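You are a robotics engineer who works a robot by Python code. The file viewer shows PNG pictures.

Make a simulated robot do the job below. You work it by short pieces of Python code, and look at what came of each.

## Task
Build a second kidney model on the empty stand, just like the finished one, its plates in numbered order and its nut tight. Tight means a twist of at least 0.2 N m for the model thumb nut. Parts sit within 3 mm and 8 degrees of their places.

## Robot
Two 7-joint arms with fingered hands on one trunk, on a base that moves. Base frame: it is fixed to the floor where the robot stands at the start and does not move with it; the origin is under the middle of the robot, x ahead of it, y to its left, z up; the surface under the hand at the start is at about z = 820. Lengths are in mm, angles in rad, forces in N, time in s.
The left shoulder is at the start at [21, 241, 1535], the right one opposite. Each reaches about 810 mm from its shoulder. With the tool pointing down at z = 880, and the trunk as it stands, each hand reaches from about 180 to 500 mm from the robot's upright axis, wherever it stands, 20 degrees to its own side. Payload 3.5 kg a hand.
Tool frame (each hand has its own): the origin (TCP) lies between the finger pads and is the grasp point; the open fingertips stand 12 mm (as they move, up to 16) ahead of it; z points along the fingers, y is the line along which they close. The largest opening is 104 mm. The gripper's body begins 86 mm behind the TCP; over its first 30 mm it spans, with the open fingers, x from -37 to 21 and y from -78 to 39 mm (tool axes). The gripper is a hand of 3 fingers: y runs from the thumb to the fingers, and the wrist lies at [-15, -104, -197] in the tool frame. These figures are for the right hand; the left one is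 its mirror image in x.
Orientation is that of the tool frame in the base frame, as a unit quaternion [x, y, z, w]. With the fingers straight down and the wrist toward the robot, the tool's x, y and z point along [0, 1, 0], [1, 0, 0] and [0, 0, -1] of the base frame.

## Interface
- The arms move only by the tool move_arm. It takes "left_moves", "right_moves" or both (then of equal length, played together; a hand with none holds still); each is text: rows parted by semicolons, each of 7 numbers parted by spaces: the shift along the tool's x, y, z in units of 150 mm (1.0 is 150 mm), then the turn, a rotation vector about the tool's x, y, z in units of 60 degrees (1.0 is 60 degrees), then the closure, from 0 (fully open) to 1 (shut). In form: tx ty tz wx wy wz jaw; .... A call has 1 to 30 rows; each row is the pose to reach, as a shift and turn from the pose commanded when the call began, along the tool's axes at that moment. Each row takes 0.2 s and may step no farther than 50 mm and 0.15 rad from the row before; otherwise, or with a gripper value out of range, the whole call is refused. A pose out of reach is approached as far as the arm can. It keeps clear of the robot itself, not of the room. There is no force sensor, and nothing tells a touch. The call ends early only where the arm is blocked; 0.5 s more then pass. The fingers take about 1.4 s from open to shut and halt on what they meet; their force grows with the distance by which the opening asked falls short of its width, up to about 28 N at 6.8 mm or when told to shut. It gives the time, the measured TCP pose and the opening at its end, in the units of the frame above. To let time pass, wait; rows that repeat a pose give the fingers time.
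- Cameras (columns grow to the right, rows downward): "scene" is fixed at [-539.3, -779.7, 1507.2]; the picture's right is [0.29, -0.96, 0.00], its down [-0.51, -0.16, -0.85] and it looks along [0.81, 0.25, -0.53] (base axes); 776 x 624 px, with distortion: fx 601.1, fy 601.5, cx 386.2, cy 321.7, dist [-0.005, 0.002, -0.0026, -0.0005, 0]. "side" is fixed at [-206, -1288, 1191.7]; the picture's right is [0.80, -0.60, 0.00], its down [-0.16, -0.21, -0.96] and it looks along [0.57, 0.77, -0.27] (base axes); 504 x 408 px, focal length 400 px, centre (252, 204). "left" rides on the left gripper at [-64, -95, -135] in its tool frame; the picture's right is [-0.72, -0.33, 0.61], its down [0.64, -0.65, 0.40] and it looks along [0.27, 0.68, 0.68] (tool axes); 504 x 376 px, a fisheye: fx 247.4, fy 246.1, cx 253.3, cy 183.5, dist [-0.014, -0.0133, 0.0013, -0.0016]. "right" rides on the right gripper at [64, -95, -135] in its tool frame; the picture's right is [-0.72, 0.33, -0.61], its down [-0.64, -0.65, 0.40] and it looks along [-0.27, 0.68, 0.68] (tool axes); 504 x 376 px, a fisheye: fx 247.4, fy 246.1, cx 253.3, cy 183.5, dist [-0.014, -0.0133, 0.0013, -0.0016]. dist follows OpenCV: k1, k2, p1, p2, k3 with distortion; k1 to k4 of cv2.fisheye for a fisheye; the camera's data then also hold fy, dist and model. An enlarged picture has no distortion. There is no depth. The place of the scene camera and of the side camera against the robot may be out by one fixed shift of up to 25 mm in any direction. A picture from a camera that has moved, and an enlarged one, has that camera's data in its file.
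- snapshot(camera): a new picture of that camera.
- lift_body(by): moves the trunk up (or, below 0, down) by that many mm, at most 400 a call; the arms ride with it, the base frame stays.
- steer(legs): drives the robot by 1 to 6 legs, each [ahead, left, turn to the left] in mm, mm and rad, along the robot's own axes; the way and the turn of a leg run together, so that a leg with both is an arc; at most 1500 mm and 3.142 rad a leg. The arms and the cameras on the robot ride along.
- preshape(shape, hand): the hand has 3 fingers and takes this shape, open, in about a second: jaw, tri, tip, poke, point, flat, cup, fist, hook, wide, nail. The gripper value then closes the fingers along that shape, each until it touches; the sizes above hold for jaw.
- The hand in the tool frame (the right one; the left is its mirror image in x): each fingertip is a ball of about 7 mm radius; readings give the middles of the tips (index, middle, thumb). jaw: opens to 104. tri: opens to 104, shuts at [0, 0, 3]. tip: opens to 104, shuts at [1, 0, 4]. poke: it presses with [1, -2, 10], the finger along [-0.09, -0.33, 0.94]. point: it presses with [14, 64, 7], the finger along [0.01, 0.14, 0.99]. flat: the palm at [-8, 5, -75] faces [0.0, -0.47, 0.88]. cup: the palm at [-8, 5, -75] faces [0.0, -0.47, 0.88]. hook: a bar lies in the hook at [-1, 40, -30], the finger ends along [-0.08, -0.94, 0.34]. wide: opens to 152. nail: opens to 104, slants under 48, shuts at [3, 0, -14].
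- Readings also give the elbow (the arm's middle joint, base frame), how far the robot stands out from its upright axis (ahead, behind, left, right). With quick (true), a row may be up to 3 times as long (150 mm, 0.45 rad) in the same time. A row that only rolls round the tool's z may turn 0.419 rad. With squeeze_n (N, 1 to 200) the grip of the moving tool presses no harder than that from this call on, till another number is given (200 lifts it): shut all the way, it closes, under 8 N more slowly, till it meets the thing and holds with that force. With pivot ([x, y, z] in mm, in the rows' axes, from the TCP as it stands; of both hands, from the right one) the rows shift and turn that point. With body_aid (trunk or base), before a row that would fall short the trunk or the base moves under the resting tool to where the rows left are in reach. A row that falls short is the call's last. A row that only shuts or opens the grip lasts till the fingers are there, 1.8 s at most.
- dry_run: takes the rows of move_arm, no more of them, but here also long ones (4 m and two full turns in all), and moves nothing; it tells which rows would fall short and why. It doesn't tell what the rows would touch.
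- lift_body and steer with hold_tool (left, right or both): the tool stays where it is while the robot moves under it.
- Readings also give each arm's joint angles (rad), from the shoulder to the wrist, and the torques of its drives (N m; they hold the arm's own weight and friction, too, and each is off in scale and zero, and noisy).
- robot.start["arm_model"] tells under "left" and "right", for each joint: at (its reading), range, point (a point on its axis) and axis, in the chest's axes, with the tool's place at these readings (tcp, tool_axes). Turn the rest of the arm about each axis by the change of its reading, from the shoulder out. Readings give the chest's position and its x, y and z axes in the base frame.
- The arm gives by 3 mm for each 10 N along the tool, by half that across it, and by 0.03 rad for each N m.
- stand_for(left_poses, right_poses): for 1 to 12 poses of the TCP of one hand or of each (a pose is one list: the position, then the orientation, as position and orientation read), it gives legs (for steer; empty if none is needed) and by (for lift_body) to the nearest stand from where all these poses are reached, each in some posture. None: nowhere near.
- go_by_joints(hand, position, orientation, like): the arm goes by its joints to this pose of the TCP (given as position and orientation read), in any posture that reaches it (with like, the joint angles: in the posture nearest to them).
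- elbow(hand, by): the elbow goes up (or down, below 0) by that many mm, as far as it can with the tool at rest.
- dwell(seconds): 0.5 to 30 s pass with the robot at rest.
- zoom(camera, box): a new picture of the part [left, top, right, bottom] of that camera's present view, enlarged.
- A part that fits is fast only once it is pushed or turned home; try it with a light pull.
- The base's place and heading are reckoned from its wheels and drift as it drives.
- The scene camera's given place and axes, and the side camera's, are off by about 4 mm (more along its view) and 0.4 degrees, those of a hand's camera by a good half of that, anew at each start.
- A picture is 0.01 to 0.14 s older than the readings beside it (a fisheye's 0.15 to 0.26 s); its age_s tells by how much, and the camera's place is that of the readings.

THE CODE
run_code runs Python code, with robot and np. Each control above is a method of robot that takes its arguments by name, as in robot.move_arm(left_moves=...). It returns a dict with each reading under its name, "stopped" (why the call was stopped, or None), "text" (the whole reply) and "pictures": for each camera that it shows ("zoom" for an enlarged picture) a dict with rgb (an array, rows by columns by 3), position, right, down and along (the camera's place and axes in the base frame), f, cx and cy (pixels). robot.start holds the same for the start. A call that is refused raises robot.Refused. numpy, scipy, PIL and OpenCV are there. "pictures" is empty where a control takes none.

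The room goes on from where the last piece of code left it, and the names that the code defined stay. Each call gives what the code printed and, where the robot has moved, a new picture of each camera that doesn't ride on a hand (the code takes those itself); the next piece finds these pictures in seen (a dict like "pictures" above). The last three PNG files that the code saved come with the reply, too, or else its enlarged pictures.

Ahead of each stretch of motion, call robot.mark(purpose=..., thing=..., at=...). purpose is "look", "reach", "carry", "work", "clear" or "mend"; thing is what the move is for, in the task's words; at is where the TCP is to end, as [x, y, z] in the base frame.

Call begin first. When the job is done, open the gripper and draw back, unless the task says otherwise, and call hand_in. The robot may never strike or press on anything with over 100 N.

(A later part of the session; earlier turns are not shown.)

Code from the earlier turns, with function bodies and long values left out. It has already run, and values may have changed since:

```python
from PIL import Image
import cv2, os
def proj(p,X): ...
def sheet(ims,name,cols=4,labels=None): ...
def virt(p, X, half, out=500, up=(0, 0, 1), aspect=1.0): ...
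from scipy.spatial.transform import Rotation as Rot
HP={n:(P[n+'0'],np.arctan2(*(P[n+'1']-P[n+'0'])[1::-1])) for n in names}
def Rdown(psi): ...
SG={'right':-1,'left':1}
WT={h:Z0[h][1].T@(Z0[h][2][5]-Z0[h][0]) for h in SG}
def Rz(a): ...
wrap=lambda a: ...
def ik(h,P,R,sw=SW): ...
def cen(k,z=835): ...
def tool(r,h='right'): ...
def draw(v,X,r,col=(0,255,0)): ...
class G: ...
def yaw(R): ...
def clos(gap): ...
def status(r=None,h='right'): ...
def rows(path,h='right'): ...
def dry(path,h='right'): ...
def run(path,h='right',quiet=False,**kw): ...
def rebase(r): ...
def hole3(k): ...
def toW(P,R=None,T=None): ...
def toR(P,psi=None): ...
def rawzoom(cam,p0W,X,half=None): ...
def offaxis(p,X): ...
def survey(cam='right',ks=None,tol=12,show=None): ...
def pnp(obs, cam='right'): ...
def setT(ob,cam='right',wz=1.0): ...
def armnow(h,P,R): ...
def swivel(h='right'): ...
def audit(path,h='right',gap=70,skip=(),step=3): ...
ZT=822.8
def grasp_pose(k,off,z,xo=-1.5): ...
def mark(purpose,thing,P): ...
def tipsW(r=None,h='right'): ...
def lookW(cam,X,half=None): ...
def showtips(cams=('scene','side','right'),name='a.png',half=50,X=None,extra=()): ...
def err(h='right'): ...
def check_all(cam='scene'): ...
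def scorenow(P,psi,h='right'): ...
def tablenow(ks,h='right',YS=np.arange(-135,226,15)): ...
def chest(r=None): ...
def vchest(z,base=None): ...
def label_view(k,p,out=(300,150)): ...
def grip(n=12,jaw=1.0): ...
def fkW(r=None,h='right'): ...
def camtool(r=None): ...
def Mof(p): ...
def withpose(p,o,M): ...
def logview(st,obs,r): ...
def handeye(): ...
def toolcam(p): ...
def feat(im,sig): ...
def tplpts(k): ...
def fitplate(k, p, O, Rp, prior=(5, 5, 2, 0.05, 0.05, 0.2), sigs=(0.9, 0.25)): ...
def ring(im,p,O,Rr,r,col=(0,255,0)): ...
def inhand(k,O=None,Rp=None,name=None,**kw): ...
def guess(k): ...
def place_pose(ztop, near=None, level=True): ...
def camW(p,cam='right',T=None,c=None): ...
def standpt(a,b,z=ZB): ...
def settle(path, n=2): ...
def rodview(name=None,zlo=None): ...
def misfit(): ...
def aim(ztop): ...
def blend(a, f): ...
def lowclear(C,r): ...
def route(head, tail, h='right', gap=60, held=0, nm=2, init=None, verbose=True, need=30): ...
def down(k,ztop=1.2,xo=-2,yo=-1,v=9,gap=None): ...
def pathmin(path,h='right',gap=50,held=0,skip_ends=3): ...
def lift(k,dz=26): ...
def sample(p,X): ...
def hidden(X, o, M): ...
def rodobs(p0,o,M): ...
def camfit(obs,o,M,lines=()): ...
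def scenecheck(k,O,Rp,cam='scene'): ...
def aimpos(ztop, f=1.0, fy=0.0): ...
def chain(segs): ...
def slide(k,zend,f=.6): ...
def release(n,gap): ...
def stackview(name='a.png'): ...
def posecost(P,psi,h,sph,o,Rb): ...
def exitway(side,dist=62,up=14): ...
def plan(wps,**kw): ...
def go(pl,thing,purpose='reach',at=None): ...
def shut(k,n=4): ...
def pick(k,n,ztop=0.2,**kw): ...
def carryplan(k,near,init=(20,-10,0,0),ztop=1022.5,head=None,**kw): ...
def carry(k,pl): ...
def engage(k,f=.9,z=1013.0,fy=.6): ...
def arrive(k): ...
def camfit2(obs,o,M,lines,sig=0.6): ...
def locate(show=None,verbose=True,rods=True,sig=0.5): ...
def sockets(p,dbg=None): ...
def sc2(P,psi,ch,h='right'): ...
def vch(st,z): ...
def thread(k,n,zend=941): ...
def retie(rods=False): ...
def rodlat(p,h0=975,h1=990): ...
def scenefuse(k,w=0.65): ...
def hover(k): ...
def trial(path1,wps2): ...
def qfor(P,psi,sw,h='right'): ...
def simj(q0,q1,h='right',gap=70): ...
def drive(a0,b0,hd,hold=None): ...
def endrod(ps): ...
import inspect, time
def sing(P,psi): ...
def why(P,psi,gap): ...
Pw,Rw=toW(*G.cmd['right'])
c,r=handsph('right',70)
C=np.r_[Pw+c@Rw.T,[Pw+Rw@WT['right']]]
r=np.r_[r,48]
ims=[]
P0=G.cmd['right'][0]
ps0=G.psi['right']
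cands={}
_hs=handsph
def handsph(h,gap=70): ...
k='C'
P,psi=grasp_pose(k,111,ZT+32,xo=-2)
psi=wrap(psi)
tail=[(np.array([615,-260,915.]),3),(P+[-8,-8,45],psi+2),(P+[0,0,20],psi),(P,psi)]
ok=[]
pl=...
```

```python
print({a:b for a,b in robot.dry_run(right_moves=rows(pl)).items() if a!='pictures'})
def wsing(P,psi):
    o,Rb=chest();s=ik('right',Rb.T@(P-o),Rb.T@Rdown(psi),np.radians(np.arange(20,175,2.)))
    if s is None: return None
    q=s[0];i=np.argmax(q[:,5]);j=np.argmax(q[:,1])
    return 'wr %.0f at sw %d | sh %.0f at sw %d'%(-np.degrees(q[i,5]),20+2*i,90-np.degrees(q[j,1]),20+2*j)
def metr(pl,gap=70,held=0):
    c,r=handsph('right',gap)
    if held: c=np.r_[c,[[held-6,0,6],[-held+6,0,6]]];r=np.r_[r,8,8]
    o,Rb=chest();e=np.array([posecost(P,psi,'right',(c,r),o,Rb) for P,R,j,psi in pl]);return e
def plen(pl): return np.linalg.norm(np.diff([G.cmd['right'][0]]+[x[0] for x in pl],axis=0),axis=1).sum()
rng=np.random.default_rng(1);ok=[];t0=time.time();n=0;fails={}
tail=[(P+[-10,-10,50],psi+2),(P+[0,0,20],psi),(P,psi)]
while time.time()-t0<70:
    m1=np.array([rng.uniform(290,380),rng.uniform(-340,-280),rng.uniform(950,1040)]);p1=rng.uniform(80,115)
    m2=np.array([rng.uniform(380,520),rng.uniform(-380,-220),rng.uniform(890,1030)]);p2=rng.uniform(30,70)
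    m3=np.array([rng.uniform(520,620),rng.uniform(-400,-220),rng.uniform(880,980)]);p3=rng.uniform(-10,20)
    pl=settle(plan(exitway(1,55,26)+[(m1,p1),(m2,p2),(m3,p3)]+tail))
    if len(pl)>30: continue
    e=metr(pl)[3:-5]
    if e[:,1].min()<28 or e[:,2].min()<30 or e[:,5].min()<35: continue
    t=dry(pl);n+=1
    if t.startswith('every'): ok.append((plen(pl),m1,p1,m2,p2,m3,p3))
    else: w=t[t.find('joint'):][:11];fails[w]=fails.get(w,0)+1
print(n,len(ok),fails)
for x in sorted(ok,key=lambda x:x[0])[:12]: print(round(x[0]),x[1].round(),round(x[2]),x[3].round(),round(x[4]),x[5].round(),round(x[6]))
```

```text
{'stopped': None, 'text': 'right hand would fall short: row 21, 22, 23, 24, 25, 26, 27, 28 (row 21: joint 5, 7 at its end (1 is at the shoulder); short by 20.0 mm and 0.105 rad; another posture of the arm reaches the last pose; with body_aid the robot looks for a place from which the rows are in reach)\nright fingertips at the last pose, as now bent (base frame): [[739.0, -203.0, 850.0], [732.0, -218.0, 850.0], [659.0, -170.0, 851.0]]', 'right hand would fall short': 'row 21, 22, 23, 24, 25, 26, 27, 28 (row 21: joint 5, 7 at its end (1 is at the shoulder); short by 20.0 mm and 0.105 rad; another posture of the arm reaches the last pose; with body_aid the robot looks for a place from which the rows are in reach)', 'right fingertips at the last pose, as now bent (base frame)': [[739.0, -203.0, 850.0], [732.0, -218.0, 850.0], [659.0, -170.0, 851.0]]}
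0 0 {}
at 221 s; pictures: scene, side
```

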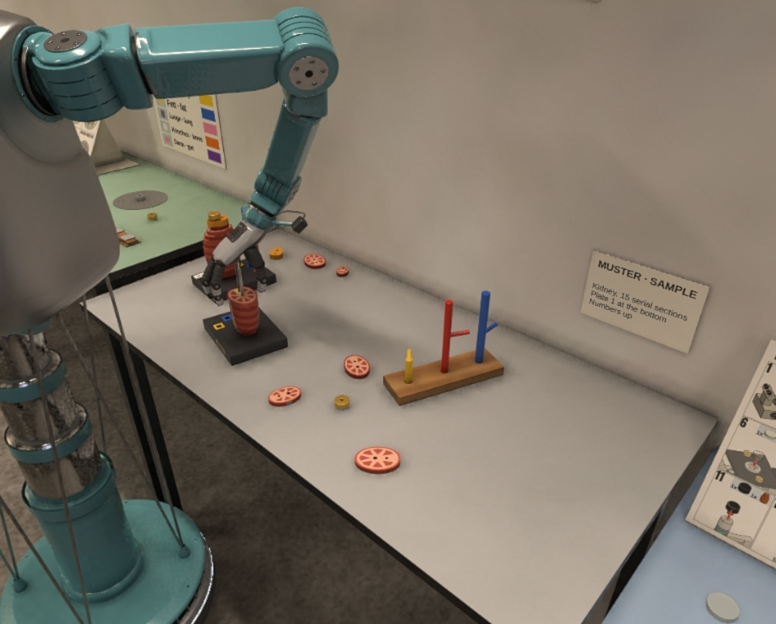

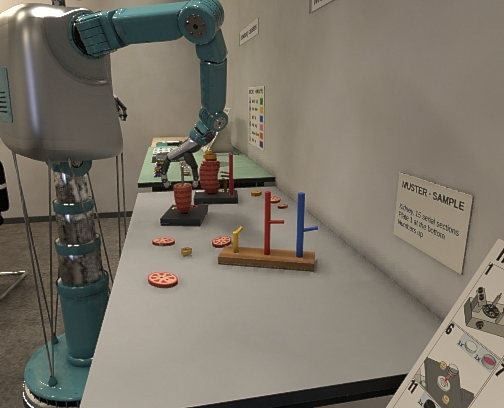

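```python
rng=np.random.default_rng(1);ok=[];t0=time.time();n=0;fails={};rej=0
while time.time()-t0<80:
    m1=np.array([rng.uniform(290,380),rng.uniform(-340,-280),rng.uniform(950,1040)]);p1=rng.uniform(80,115)
    m2=np.array([rng.uniform(380,520),rng.uniform(-380,-220),rng.uniform(890,1030)]);p2=rng.uniform(30,70)
    m3=np.array([rng.uniform(520,620),rng.uniform(-400,-220),rng.uniform(880,980)]);p3=rng.uniform(-10,20)
    pl=settle(plan(exitway(1,55,26)+[(m1,p1),(m2,p2),(m3,p3)]+tail))
    if len(pl)>33: rej+=1;continue
    e=metr(pl)
    if e[3:-8,1].min()<28 or e[3:,1].min()<15 or e[3:-5,2].min()<30 or e[:-7,5].min()<35: rej+=1;continue
    t=dry(pl[:30]);n+=1
    if t.startswith('every'): ok.append((plen(pl),m1,p1,m2,p2,m3,p3,len(pl)))
    else: w=t[t.find('joint'):][:11];fails[w]=fails.get(w,0)+1
print(n,rej,len(ok),fails);print(e.round().astype(int).T)
for x in sorted(ok,key=lambda x:x[0])[:12]: print(round(x[0]),x[1].round(),round(x[2]),x[3].round(),round(x[4]),x[5].round(),round(x[6]),x[7])
```

```text
74 83 14 {'joint 5, 7 ': 19, 'joint 1 at ': 38, 'joint 7 at ': 1, 'joint 1, 2 ': 2}
[[364 353 358 370 379 385 390 392 392 392 394 396 400 403 406 409 405 399 397 404 426 457 492 527 546 552 553 553 553]
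 [ 15  30  48  52  54  58  62  66  69  69  71  82 102 128 156 153 137 126 123 105  81  56  34  20  18  15  15  15  15]
 [ 94 106 115 127 135 141 146 149 150 149 147 147 151 151 147 143 140 137 133 127 117 102  81  51  25  14  11  11  11]
 [163 164 184 208 224 236 245 252 253 252 253 255 257 260 262 263 258 250 246 252 272 300 330 355 361 361 361 361 361]
 [  1   1   0   0   0   0   0   0   0   0   0   0   1   1   1   1   1   1   1   1   1   1   1   1   1   1   1   1   1]
 [125 135 157 185 199 215 228 229 220 221 220 215 177 169 161 152 140 125 107 144  99  61  50  54  41  32  30  30  30]]
629 [ 301. -318.  958.] 101 [ 416. -338.  930.] 34 [ 594. -283.  941.] -9 29
636 [ 350. -331. 1018.] 100 [ 456. -313.  983.] 33 [ 570. -232.  900.] -6 29
642 [ 294. -291.  997.] 112 [ 404. -309. 1024.] 55 [ 571. -315.  972.] -10 30
659 [ 306. -337. 1006.] 91 [ 457. -339.  987.] 35 [ 571. -261.  969.] 0 29
663 [ 294. -334.  997.] 89 [ 420. -261. 1010.] 64 [ 557. -272.  965.] -5 30
670 [ 354. -311. 1011.] 113 [ 413. -315.  929.] 32 [ 582. -287.  980.] 8 30
677 [ 380. -325.  973.] 83 [ 416. -258.  988.] 35 [ 558. -324.  946.] 4 29
682 [ 361. -329. 1024.] 100 [ 394. -225.  948.] 49 [ 598. -226.  905.] -6 28
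685 [ 334. -313.  963.] 82 [ 475. -232. 1001.] 31 [ 524. -308.  937.] 8 29
706 [ 357. -332. 1023.] 109 [ 405. -280.  918.] 40 [ 569. -306.  928.] 6 29
710 [ 337. -329.  971.] 105 [ 408. -290. 1003.] 56 [ 581. -354.  892.] -9 31
746 [ 338. -336. 1004.] 89 [ 410. -231.  977.] 48 [ 526. -333.  966.] -1 30
at 221 s; pictures: scene, side
```

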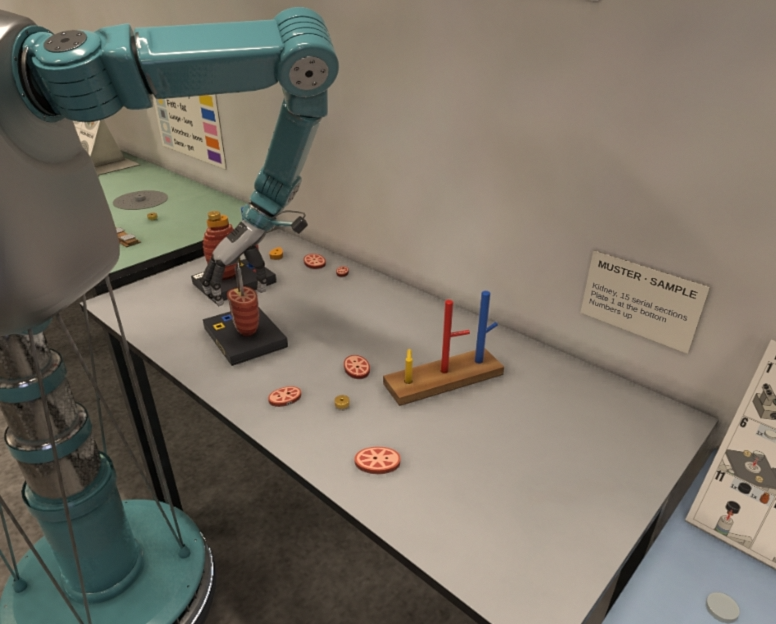

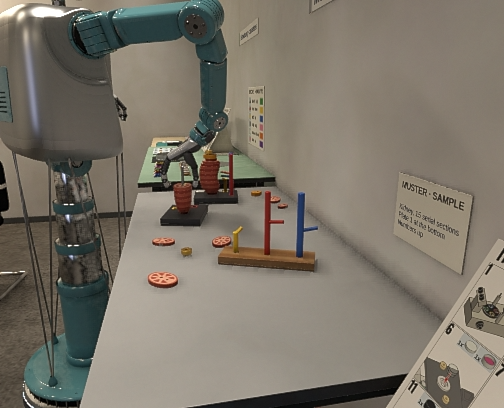

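```python
def mk(d=0,s=0):
    g=np.random.default_rng(s);j=lambda:g.normal(0,d,3);a=lambda:g.normal(0,d/3)
    return settle(plan(exitway(1,55,26)+[(np.array([305,-318,962.])+j(),100+a()),(np.array([420,-328,938.])+j(),32+a()),(np.array([590,-280,932.])+j(),-9+a())]+tail))
print([dry(mk(6,s))[:5] for s in range(6)])
pl=mk();e=metr(pl);print(len(pl));print(e.round().astype(int).T)
t=dry(pl[:-2]+[(P-[0,0,24],)+pl[-1][1:]]);print(t[:80])
assert t.startswith('every')
```

```text
['every', 'every', 'every', 'right', 'every', 'every']
29
[[364 353 363 378 388 395 400 403 404 405 405 405 404 402 401 399 399 402 411 426 446 469 495 527 545 552 553 553 553]
 [ 15  31  44  47  44  43  43  44  48  49  56  68  85 103 122 107  89  82  97  97  68  48  33  20  18  15  15  15  15]
 [ 94 106 109 108 108 107 106 105 102  99  96  95  97  99  97  95  94  93  92  91  88  83  74  53  25  14  11  11  11]
 [163 164 189 207 221 231 239 243 243 243 241 239 235 232 228 226 225 229 239 257 280 304 329 355 361 361 361 361 361]
 [  1   1   0   0   0   0   0   0   0   0   0   1   1   1   1   1   1   1   1   1   1   1   1   1   1   1   1   1   1]
 [125 135 153 170 178 189 196 201 192 192 168 167 164 158 151 142 130 115 100 107  92  60  50  54  41  32  30  30  30]]
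every row is in reach
right fingertips at the last pose, as now bent (base frame
at 221 s; pictures: scene, side
```

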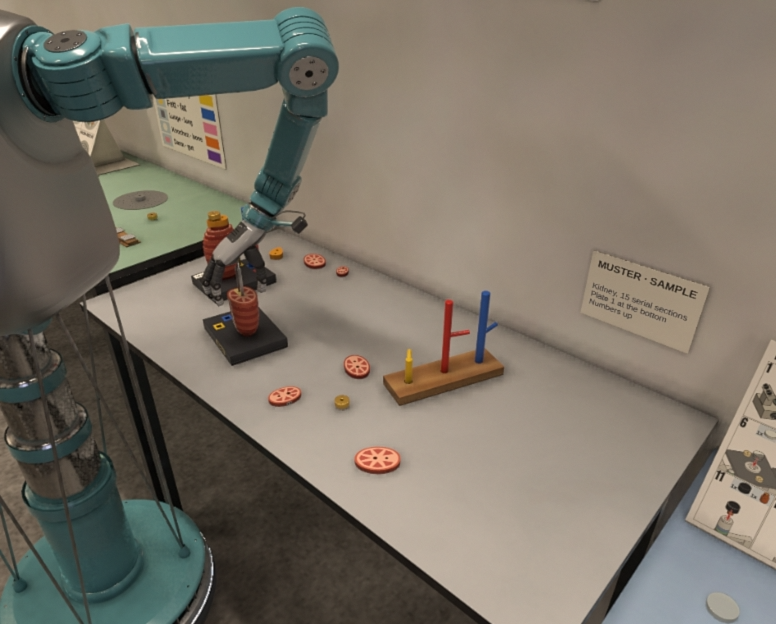

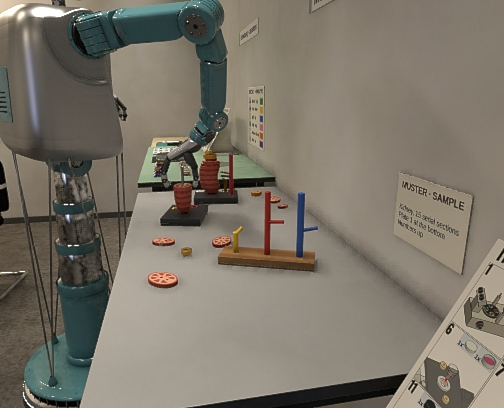

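```python
def mk(V,d=0,s=0):
    g=np.random.default_rng(s);j=lambda:g.normal(0,d,3);a=lambda:g.normal(0,d/3)
    return settle(plan(exitway(1,55,26)+[(np.array(v[:3],float)+j(),v[3]+a()) for v in V]+tail))
Vs=[[(305,-318,962,100),(420,-328,938,32),(590,-280,932,-9)],[(305,-318,962,100),(420,-328,945,30),(578,-300,935,-10)],[(310,-318,970,98),(420,-325,955,28),(580,-295,945,-10)]]
sc=[sum(dry(mk(V,7,s)[:30]).startswith('every') for s in range(10)) for V in Vs];print(sc)
V=Vs[int(np.argmax(sc))];pl=mk(V);e=metr(pl);print(len(pl),e[3:-8].min(0).round(1),e[-8:].min(0).round(1))
assert e[3:-8,1].min()>27 and len(pl)<=30
go(pl,'plate 11',at=P-[0,0,22]); arrive(k)
ims=[G.him]
X=np.array([625,-125,990.])
for cam in ('scene','side','left'):
    p=lookW(cam,X)
    if p is not None: ims.append(virt(p,X,110,out=504)['rgb'])
sheet(ims,'a.png',2)
```

```text
[9, 10, 10]
30 [377.1  43.   88.  206.8   0.3  91.4] [474.   15.2  10.8 309.3   1.   29.9]
t 227.5 stop None P [ 698.7 -189.1  854.2] yaw -26.15 tilt [0.1, 0.06] gap 69.6 tips [[5.7, 41.8, 4.0], [-11.0, 42.3, 4.4], [-0.1, -44.1, 3.1]] 
   q [1.005, 0.588, -1.545, 0.869, 0.581, -0.759, 1.457] elb [378.9, -239.7, 1202.0] chest [84.0, 104.4, 1355.7] base [70.5, 103.6, 0.147]
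swivel 95.0
in hand C O [1.22, 0.39, 24.06] dir -158.89 tilt [0.27, 0.07] rms 0.012 seen 0.89
 off expected [ 0.6 -0.6  0.9]
at 228 s; pictures: scene, side, a.png
```

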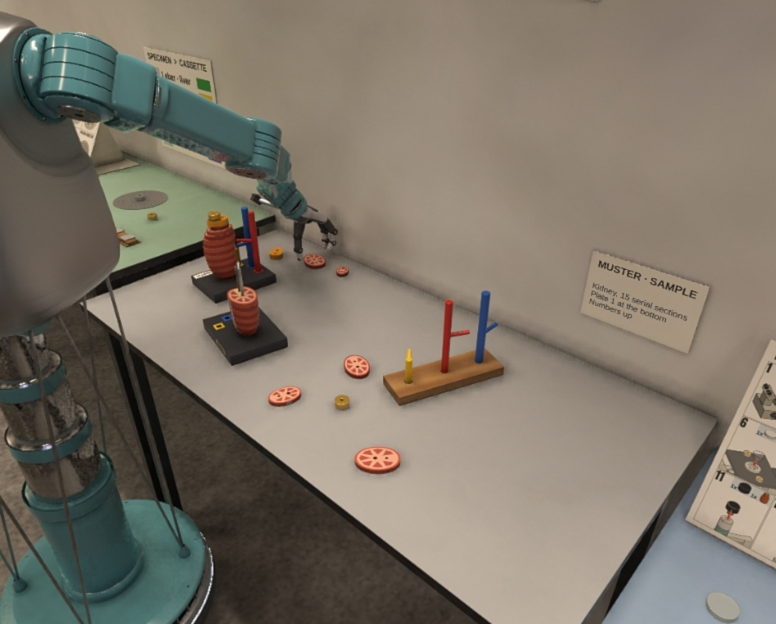

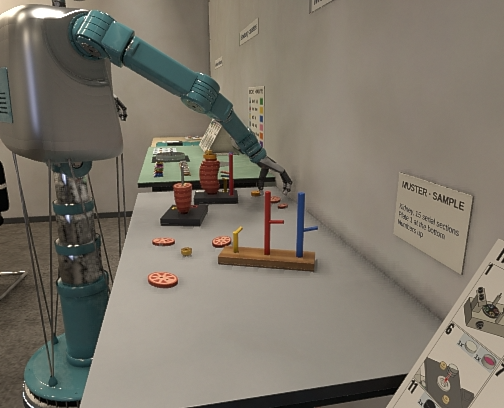

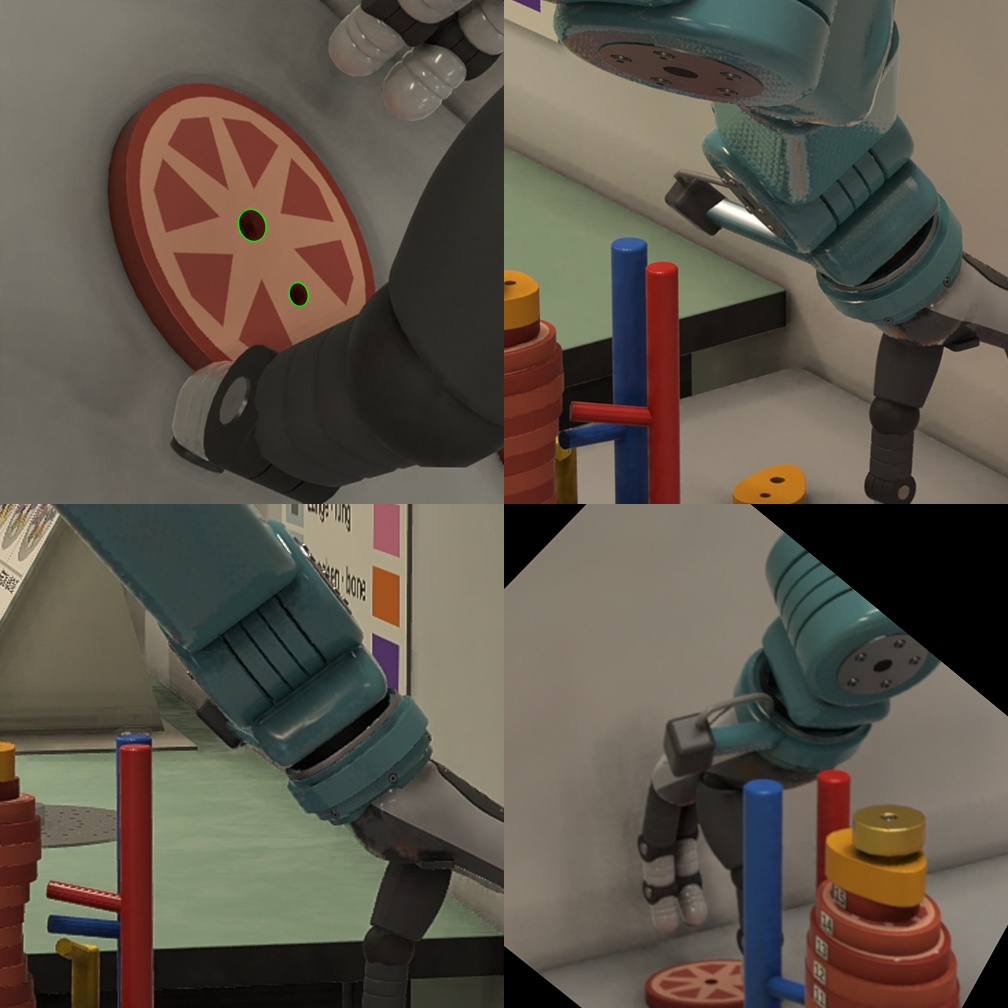

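```python
pick(k,11)
P0=G.cmd['right'][0];ps0=G.psi['right']
def carrytry(k,near,inits,head=None,zend=946,need=36,nm=2):
    out=[]
    for init in inits:
        pl=carryplan(k,near,init=init,need=need,head=head,nm=nm);e=pl[-1]
        ex=[(e[0]-[0,0,z],)+e[1:] for z in np.linspace(0,1022-zend,3)[1:]];q=pl[:-2]
        if len(q)>28: q=[q[i] for i in np.linspace(0,len(q)-1,28).round().astype(int)]
        t=dry(q+ex);print('   with slide:',t[:110].replace('\n',' '),'len',round(plen(pl)));out.append((t.startswith('every'),pl))
    return out
cs=carrytry(k,162,[(0,-50,60,0)],head=[(P0+[-10,-8,42],ps0)])
```

```text
gap 53.3 still closing
 gap 49.4 [[6.0, 32.1, 3.6], [-10.7, 28.8, 3.9], [0.1, -35.2, 3.4]]
in hand C O [0.75, -0.5, 1.8] dir -159.83 tilt [0.29, 0.37] rms 0.014 seen 0.76
in hand C O [0.87, -1.22, 2.2] dir -160.67 tilt [0.24, 0.35] rms 0.012 seen 0.76
 gap 48.3 [[5.4, 31.7, 4.1], [-10.7, 28.8, 3.9], [0.1, -35.2, 3.4]]
route [[565.0, -200.0, 985.0, 36.0], [441.0, -208.0, 1053.0, 98.0]] min d 337 hand 28 low 63 body 176 margin 0.49 arm 44 max d 499
29 d 325..541 hand 30 low 78 body 174 margin 0.48 arm 47 every row is in reach
right fingertips at the last pose, as now bent (base frame): [[288.0, -208.0, 1019.0], [296.0, -192.0, 1019.0], [353.0, -224.0, 1020.0]]
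   with slide: every row is in reach right fingertips at the last pose, as now bent (base frame): [[289.0, -208.0, 943.0], [2 len 477
at 232 s; pictures: scene, side, 1147_zoom.png, 1150_zoom.png
```

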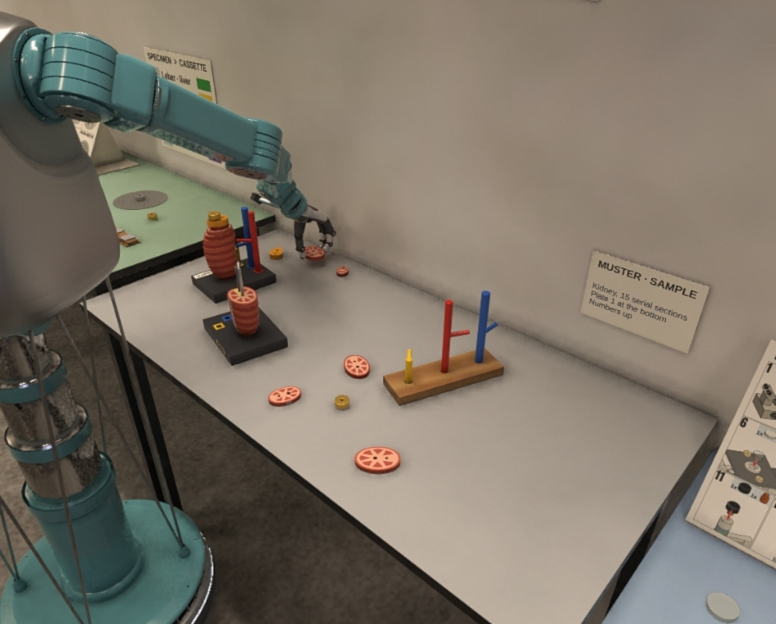

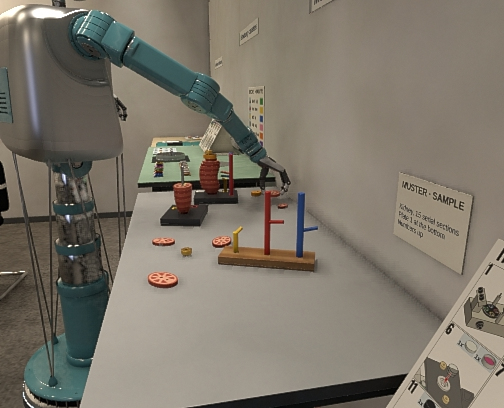

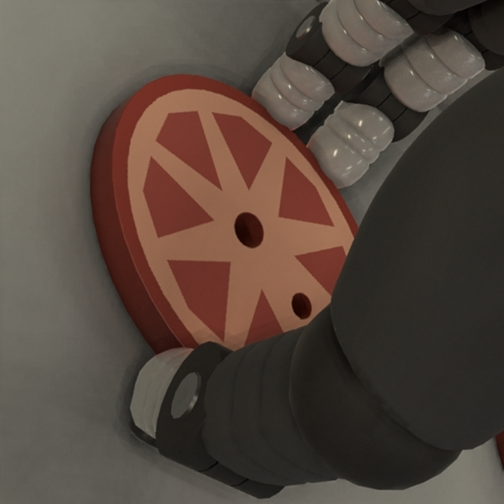

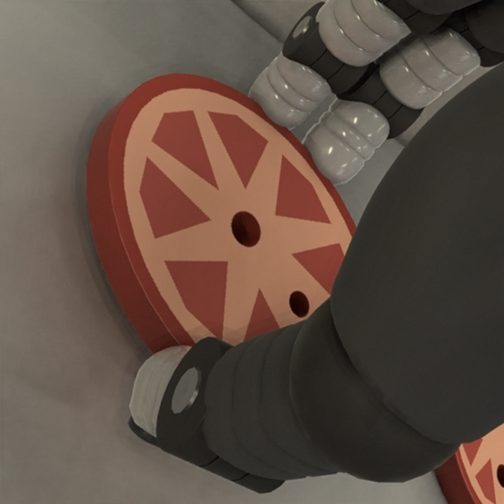

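```python
carry(k,cs[0][1])
```

```text
t 237.4 stop None P [ 320.2 -211.9 1022.4] yaw 160.62 tilt [-0.35, -0.11] gap 48.5 tips [[6.3, 31.0, 4.0], [-11.0, 28.6, 3.7], [0.2, -35.7, 2.9]] 
   q [1.286, 1.445, -1.737, 2.129, 1.874, -1.461, -2.059] elb [243.5, -413.3, 1332.5] chest [83.9, 105.3, 1358.5] base [70.5, 103.6, 0.147]
swivel 105.00000000000001
in hand C O [1.2, -1.71, 1.71] dir -160.71 tilt [-0.11, 0.33] rms 0.016 seen 0.75
 cam off [-0.25, -0.94, -0.14] [0.01, -0.01, -0.01] rms 0.013 sd [0.54, 0.66] ['J', 'blue', 'red'] rod pts 0 stand [322.71, -217.47] 50.9
 scene: sideways -0.66, hand camera -1.18 (rod -0.35 q 110, rms 0.020 seen 0.91) used
 big hole off [-0.94, -0.58] top z 1022.9 yaw off -0.04 tilt [0.18, 0.2]
at 237 s; pictures: scene, side, a.png
```

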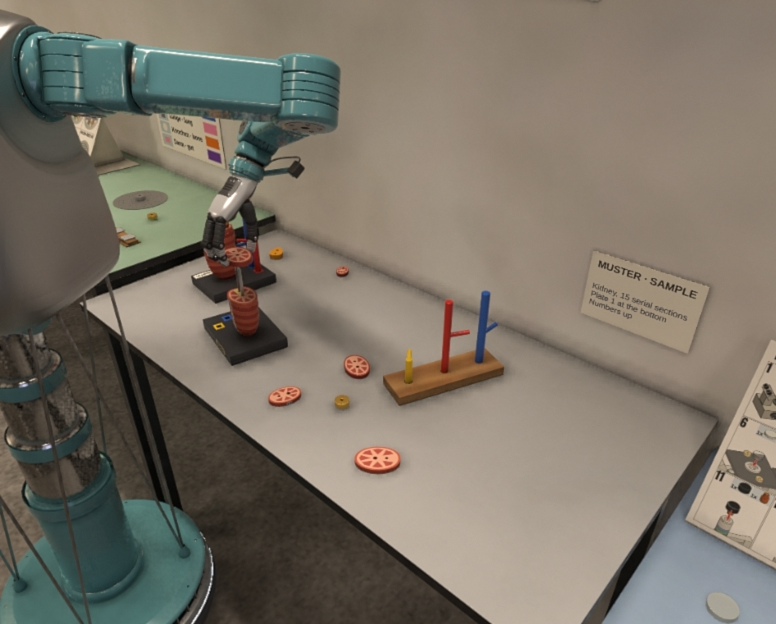

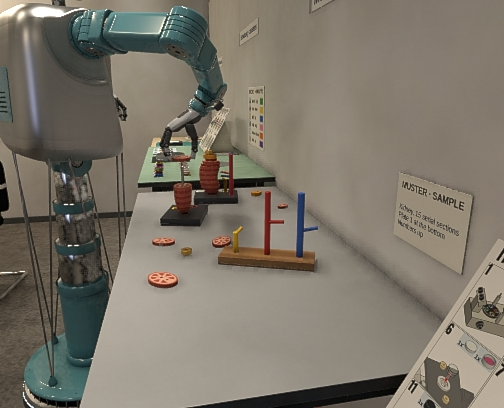

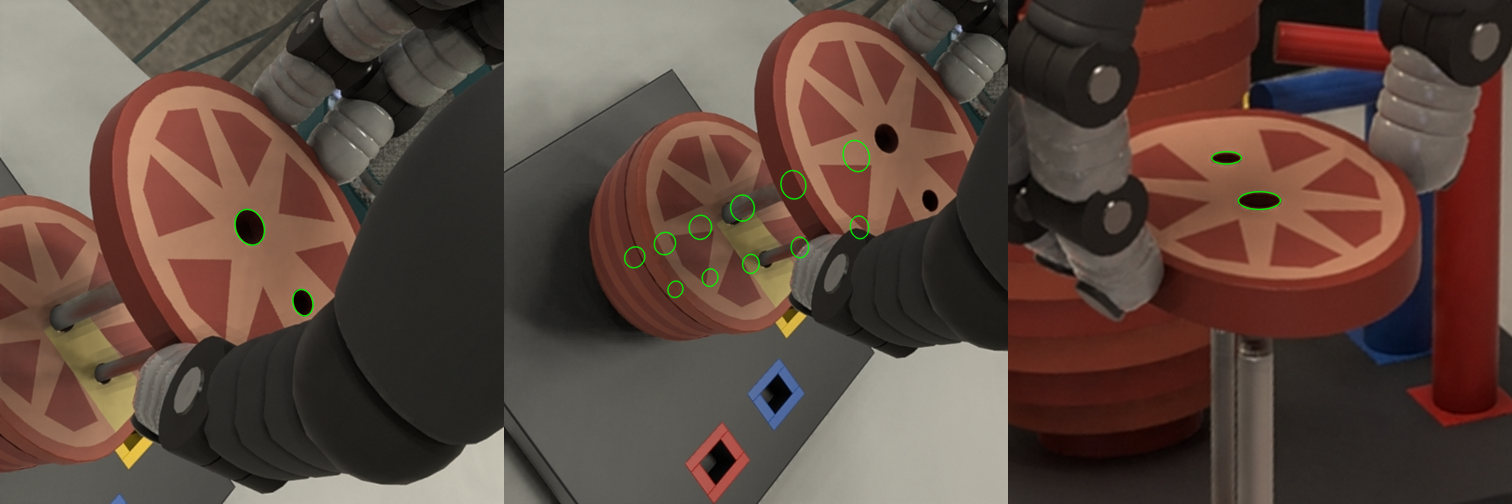

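```python
thread(k,11,zend=946.8)
```

```text
in hand C O [1.23, -1.56, 1.8] dir -160.72 tilt [-0.49, 0.25] rms 0.016 seen 0.75
 cam off [0.46, -0.66, 0.23] [-0.06, -0.01, -0.08] rms 0.010 sd [0.54, 0.66] ['J', 'blue', 'red'] rod pts 0 stand [322.6, -217.57] 50.97
 scene: sideways -0.24, hand camera -0.57 (rod -0.40 q 45, rms 0.020 seen 0.91) used
 big hole off [0.6, -0.57] top z 1013.2 yaw off -0.15 tilt [0.62, 0.29]
 shift in grip 0.08 mm, 0.39 deg
engaged True
in hand C O [1.23, -1.67, 1.84] dir -160.79 tilt [-0.02, 0.33] rms 0.034 seen 0.70
at 241 s; pictures: scene, side, a.png
```

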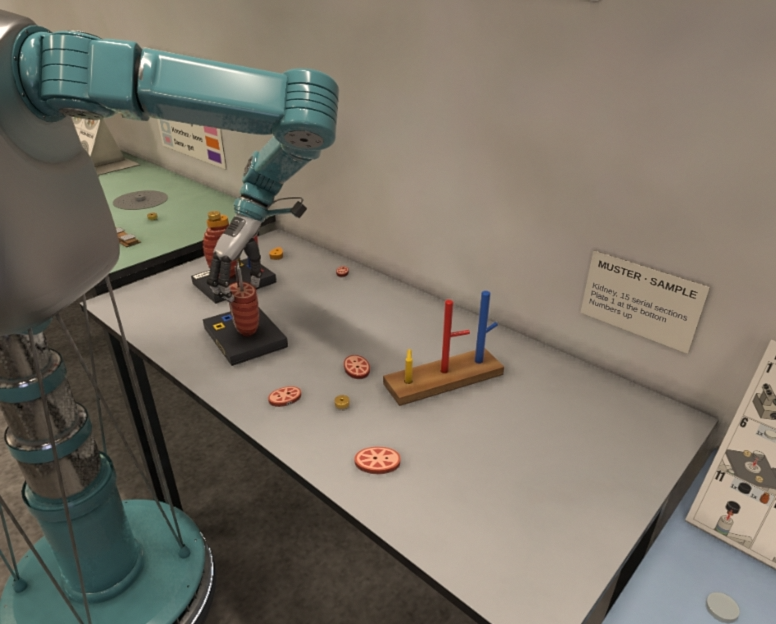

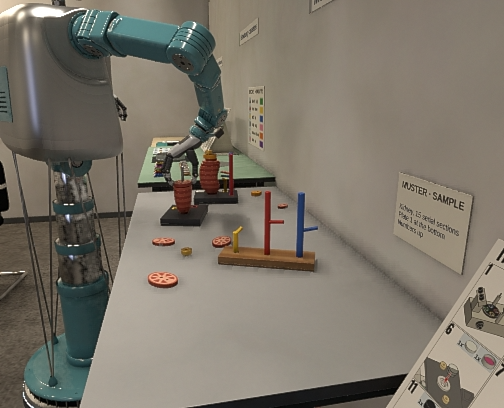

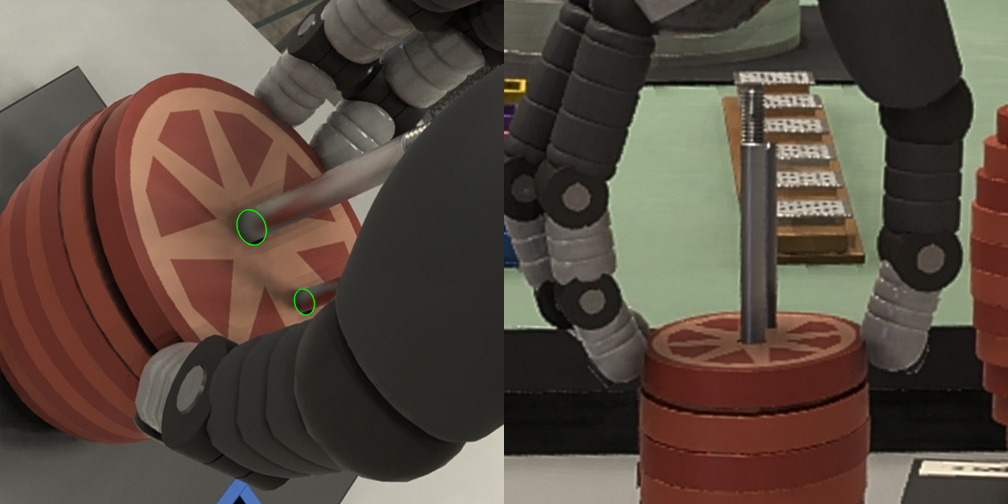

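```python
release(11,69); stackview(); status()
def exit2(side,dist=55,up=30):
    P0,R0=G.cmd['right'];xt=R0[:,0]*side;xt[2]=0;ps=G.psi['right']
    return [(P0+xt*4+[0,0,15],ps),(P0+xt*dist*.5+[0,0,up*.85],ps),(P0+xt*dist+[0,0,up],ps)]
k='L'
for off in (65,70,75,80,85,90):
    ps=np.degrees(HP[k][1])+off;s=[]
    for z in (1320,1290,1280,1270):
        G.vchest=None;G.vchest=vchest(z);s.append(round(scorenow(cen(k,830),ps)[0]))
    G.vchest=None;print(off,round(ps),s)
P,psi=grasp_pose(k,75,ZT+32+75,xo=-2);psi=wrap(psi)
wp=route(exit2(1),[(P,psi)],gap=70,need=40,init=(0,0,20,0))
pl=settle(plan(wp),1);print(len(pl),pathmin(pl),dry(pl)[:150]);print(metr(pl).round().astype(int).T)
```

```text
t 241.9 stop None P [ 319.2 -211.5  947.4] yaw 160.53 tilt [-0.35, -0.1] gap 68.1 tips [[6.2, 41.5, 4.8], [-11.2, 40.7, 3.8], [-0.1, -43.0, 2.5]] 
   q [1.131, 1.319, -1.798, 1.969, 1.787, -1.285, -2.14] elb [266.7, -400.3, 1305.2] chest [83.8, 105.3, 1358.5] base [70.5, 103.6, 0.147]
65 -8 [23, 37, 41, 45]
70 -3 [15, 29, 34, 38]
75 2 [8, 22, 26, 30]
80 7 [2, 15, 19, 24]
85 12 [-5, 9, 13, 17]
90 17 [-1, 3, 7, 11]
route [[247.0, -361.0, 941.0, 107.0], [170.0, -462.0, 932.0, 55.0]] min d 365 hand 47 low 85 body 198 margin 0.25 arm 153 max d 529
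25 d 356..534 hand 53 low 86 body 211 margin 0.25 arm 155 every row is in reach
right fingertips at the last pose, as now bent (base frame): [[130.0, -559.0, 924.0], [131.0, -576.0, 924.0], [46.0, -569.0, 925
[[362 357 361 371 380 390 400 410 420 430 439 449 459 468 478 488 497 505 514 521 528 533 534 535 535]
 [ 23  30  52  55  59  70  82  94 107 122 128 121 119 122 128 130 119 110 107 110 118 126 130 131 131]
 [104 116 119 112 106 103 102 103  99  97  95  93  92  91  90  89  88  88  87  86  86  86  86  86  86]
 [165 176 200 207 215 226 234 242 251 261 270 280 289 299 309 319 328 337 346 354 361 365 367 368 368]
 [  1   1   1   0   0   0   0   0   0   0   0   0   0   0   0   0   0   0   0   0   0   0   0   0   0]
 [136 146 154 157 162 173 182 192 174 161 155 156 162 174 189 207 225 244 263 272 279 283 284 284 284]]
at 242 s; pictures: scene, side, a.png
```

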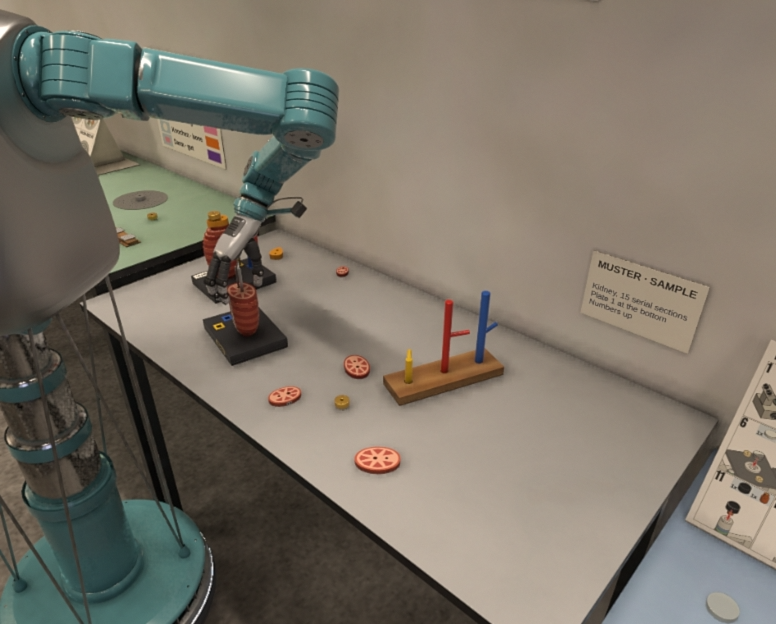

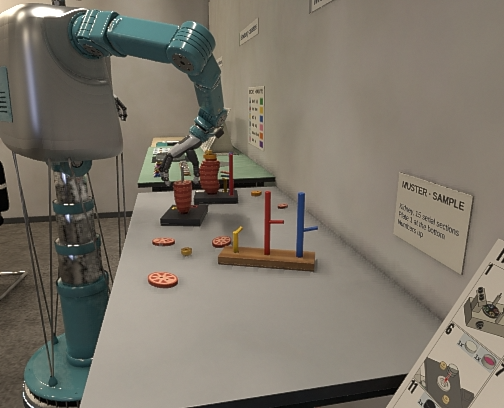

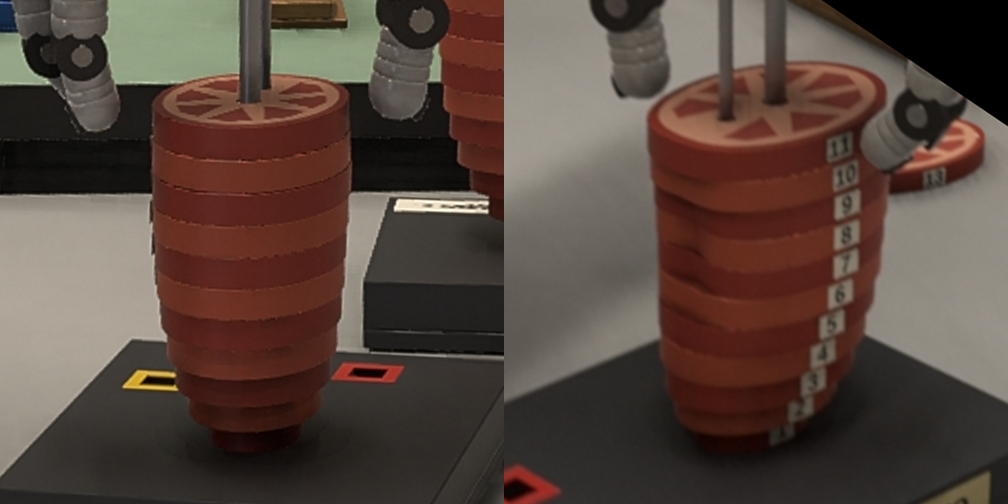

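```python
go(pl,'plate 12',at=P-[0,0,97])
def lower(by):
    z0=G.r['chest position'][2];old={h:tool(G.r,h) for h in SG}
    r=robot.lift_body(by=by);G.r=r;print(r['stopped'],'chest',z0,'->',r['chest position'])
    for h in SG:
        d=tool(r,h)[0]-old[h][0];print(h,d,np.degrees(Rot.from_matrix(tool(r,h)[1]@old[h][1].T).as_rotvec()))
        G.cmd[h]=(G.cmd[h][0]+[0,0,by],G.cmd[h][1])
    status(r);print(err())
lower(-73)
arrive(k)
```

```text
t 247.1 stop None P [  89.2 -566.   927.5] yaw 2.43 tilt [0.0, 0.0] gap 68.3 tips [[6.8, 42.3, 4.4], [-11.2, 40.7, 3.8], [-0.1, -43.0, 2.5]] 
   q [1.84, 2.508, -2.313, 1.037, 2.522, -0.965, -1.815] elb [-49.9, -359.9, 1281.6] chest [84.2, 102.3, 1352.6] base [70.5, 103.6, 0.147]
swivel 115.0
None chest 1352.6 -> [95.8, 106.0, 1282.0]
right [  0.   -0.9 -72. ] [ 0.  -0.2 -0. ]
left [ -0.1   0.6 -74.4] [0. 0. 0.]
t 248.6 stop None P [  89.2 -566.9  855.5] yaw 2.43 tilt [0.16, 0.0] gap 68.3 tips [[6.8, 42.3, 4.4], [-11.2, 40.7, 3.8], [-0.1, -43.0, 2.5]] 
   q [1.958, 2.562, -2.206, 0.99, 2.346, -1.054, -1.775] elb [-40.6, -345.8, 1191.0] chest [95.8, 106.0, 1282.0] base [70.5, 103.6, 0.147]
(array([-1. , -0.5, -0. ]), array([ 0. , -0.2, -0.3]))
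in hand L O [1.02, -2.11, 25.2] dir 164.76 tilt [-0.14, 0.19] rms 0.014 seen 0.91
 off expected [-0.8 -1.1  0.1]
at 249 s; pictures: scene, side, a.png
```

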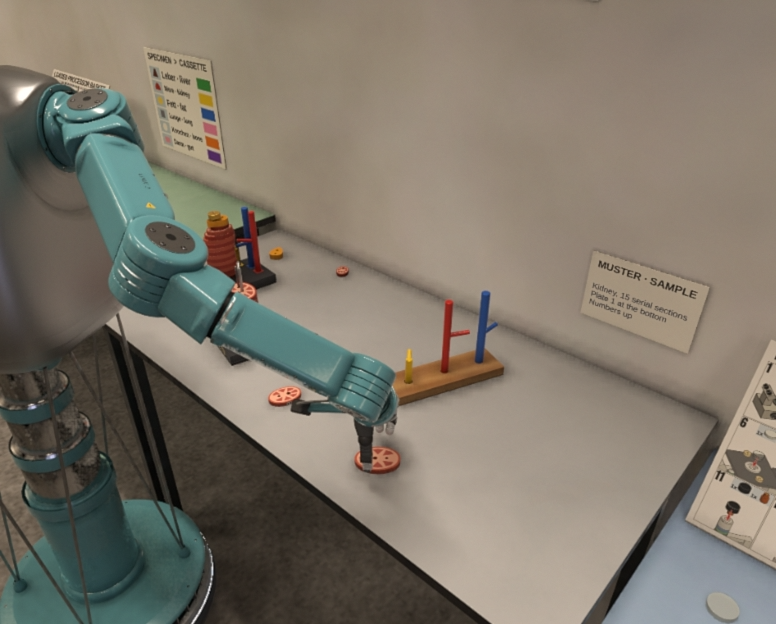

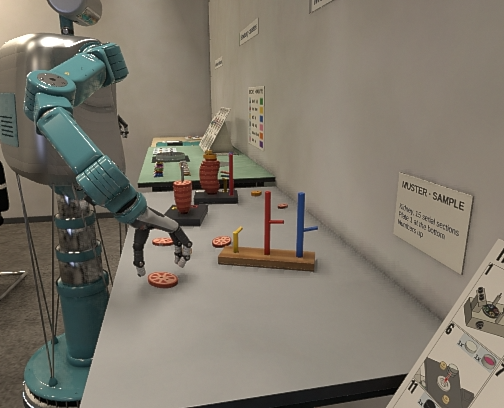

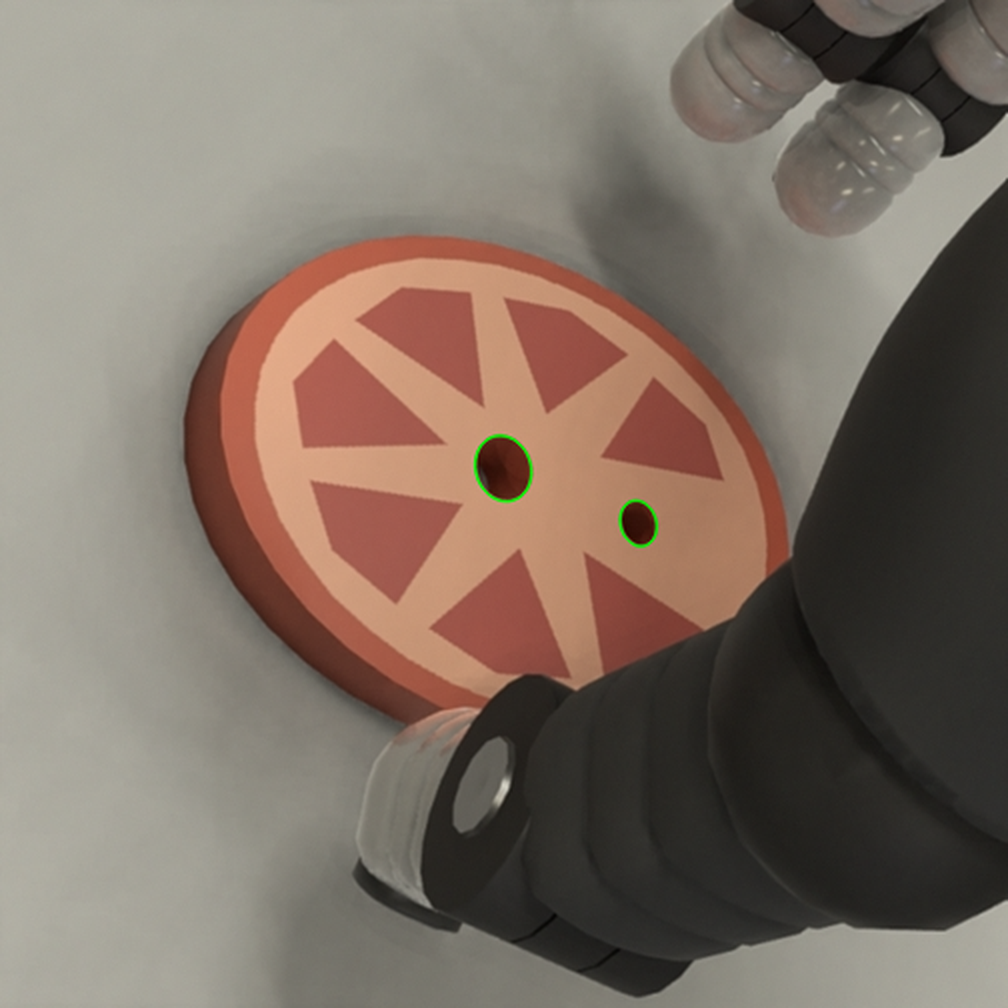

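```python
P0,R0=G.cmd['right'];ps0=G.psi['right']
p1=plan([(P0+[-1,0,-26],ps0)],v=9,ease=2);print(dry(p1)[:200])
ps=G.phi+75.45
for mid in [(215,-400,985,62),(230,-380,1000,70),(200,-420,950,50)]:
    t,p2=trial(p1,[(P0+[0,0,10],ps0),(np.array(mid[:3],float),mid[3])]+endrod(ps));print(mid,t[:170])
```

```text
every row is in reach
right fingertips at the last pose, as now bent (base frame): [[130.0, -559.0, 825.0], [130.0, -576.0, 825.0], [45.0, -569.0, 826.0]]
(215, -400, 985, 62) every row is in reach
right fingertips at the last pose, as now bent (base frame): [[294.0, -179.0, 938.0], [309.0, -170.0, 938.0], [350.0, -244.0, 939.0]]
(230, -380, 1000, 70) every row is in reach
right fingertips at the last pose, as now bent (base frame): [[294.0, -179.0, 938.0], [309.0, -170.0, 938.0], [350.0, -244.0, 939.0]]
(200, -420, 950, 50) every row is in reach
right fingertips at the last pose, as now bent (base frame): [[294.0, -179.0, 938.0], [309.0, -170.0, 938.0], [350.0, -244.0, 939.0]]
at 249 s; pictures: scene, side
```

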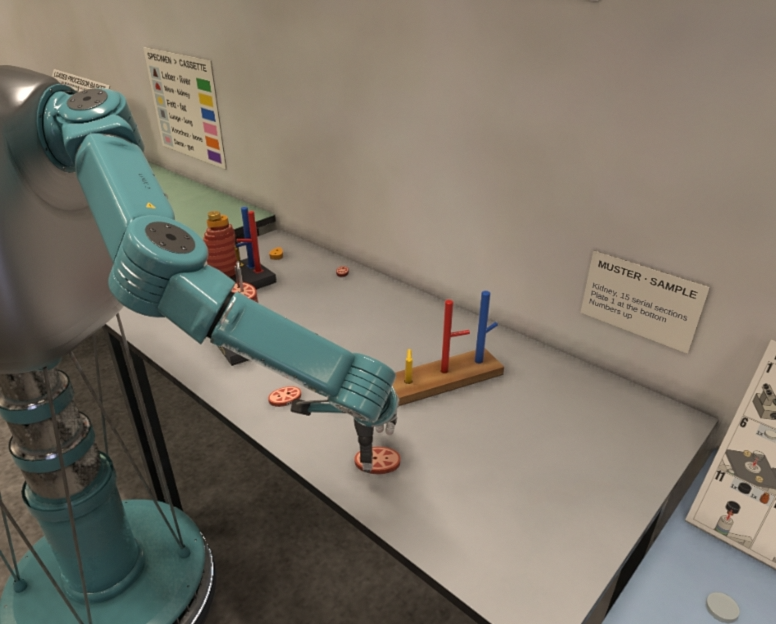

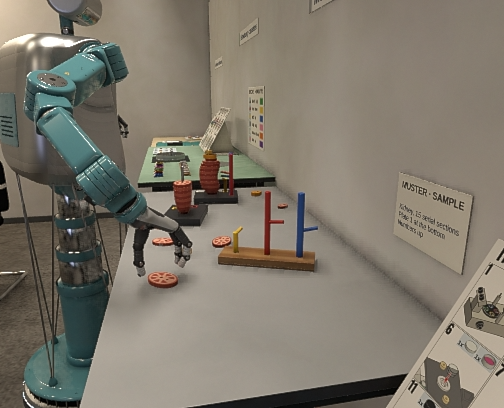

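```python
pick(k,12); status()
cs=carrytry(k,126,[(30,0,30,0)],zend=955)
```

```text
gap 57.1 still closing
 gap 48.1 [[6.2, 27.2, 3.9], [-10.7, 30.5, 4.5], [0.3, -36.9, 2.5]]
in hand L O [1.54, -4.6, 1.56] dir 166.03 tilt [0.06, -0.04] rms 0.013 seen 0.76
in hand L O [1.55, -3.85, 2.06] dir 165.56 tilt [-0.27, -0.14] rms 0.013 seen 0.76
 gap 46.4 [[6.9, 26.9, 3.7], [-11.7, 29.0, 3.5], [0.2, -34.9, 2.6]]
t 252.5 stop None P [  89.  -567.   856.7] yaw 2.43 tilt [0.16, 0.0] gap 46.4 tips [[6.9, 26.9, 3.7], [-11.7, 29.0, 3.5], [0.2, -34.9, 2.6]] 
   q [1.967, 2.567, -2.192, 0.99, 2.323, -1.061, -1.765] elb [-41.8, -341.3, 1190.4] chest [96.7, 106.4, 1282.4] base [70.5, 103.6, 0.147]
route [[234.0, -432.0, 967.0, 40.0], [339.0, -299.0, 1053.0, 76.0]] min d 297 hand 30 low 25 body 182 margin 0.24 arm 171 max d 518
22 d 291..528 hand 31 low 73 body 180 margin 0.23 arm 173 every row is in reach
right fingertips at the last pose, as now bent (base frame): [[297.0, -192.0, 1019.0], [310.0, -180.0, 1019.0], [340.0, -237.0, 1020.0]]
   with slide: every row is in reach right fingertips at the last pose, as now bent (base frame): [[297.0, -192.0, 952.0], [3 len 530
at 253 s; pictures: scene, side, 1202_zoom.png, 1205_zoom.png
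```

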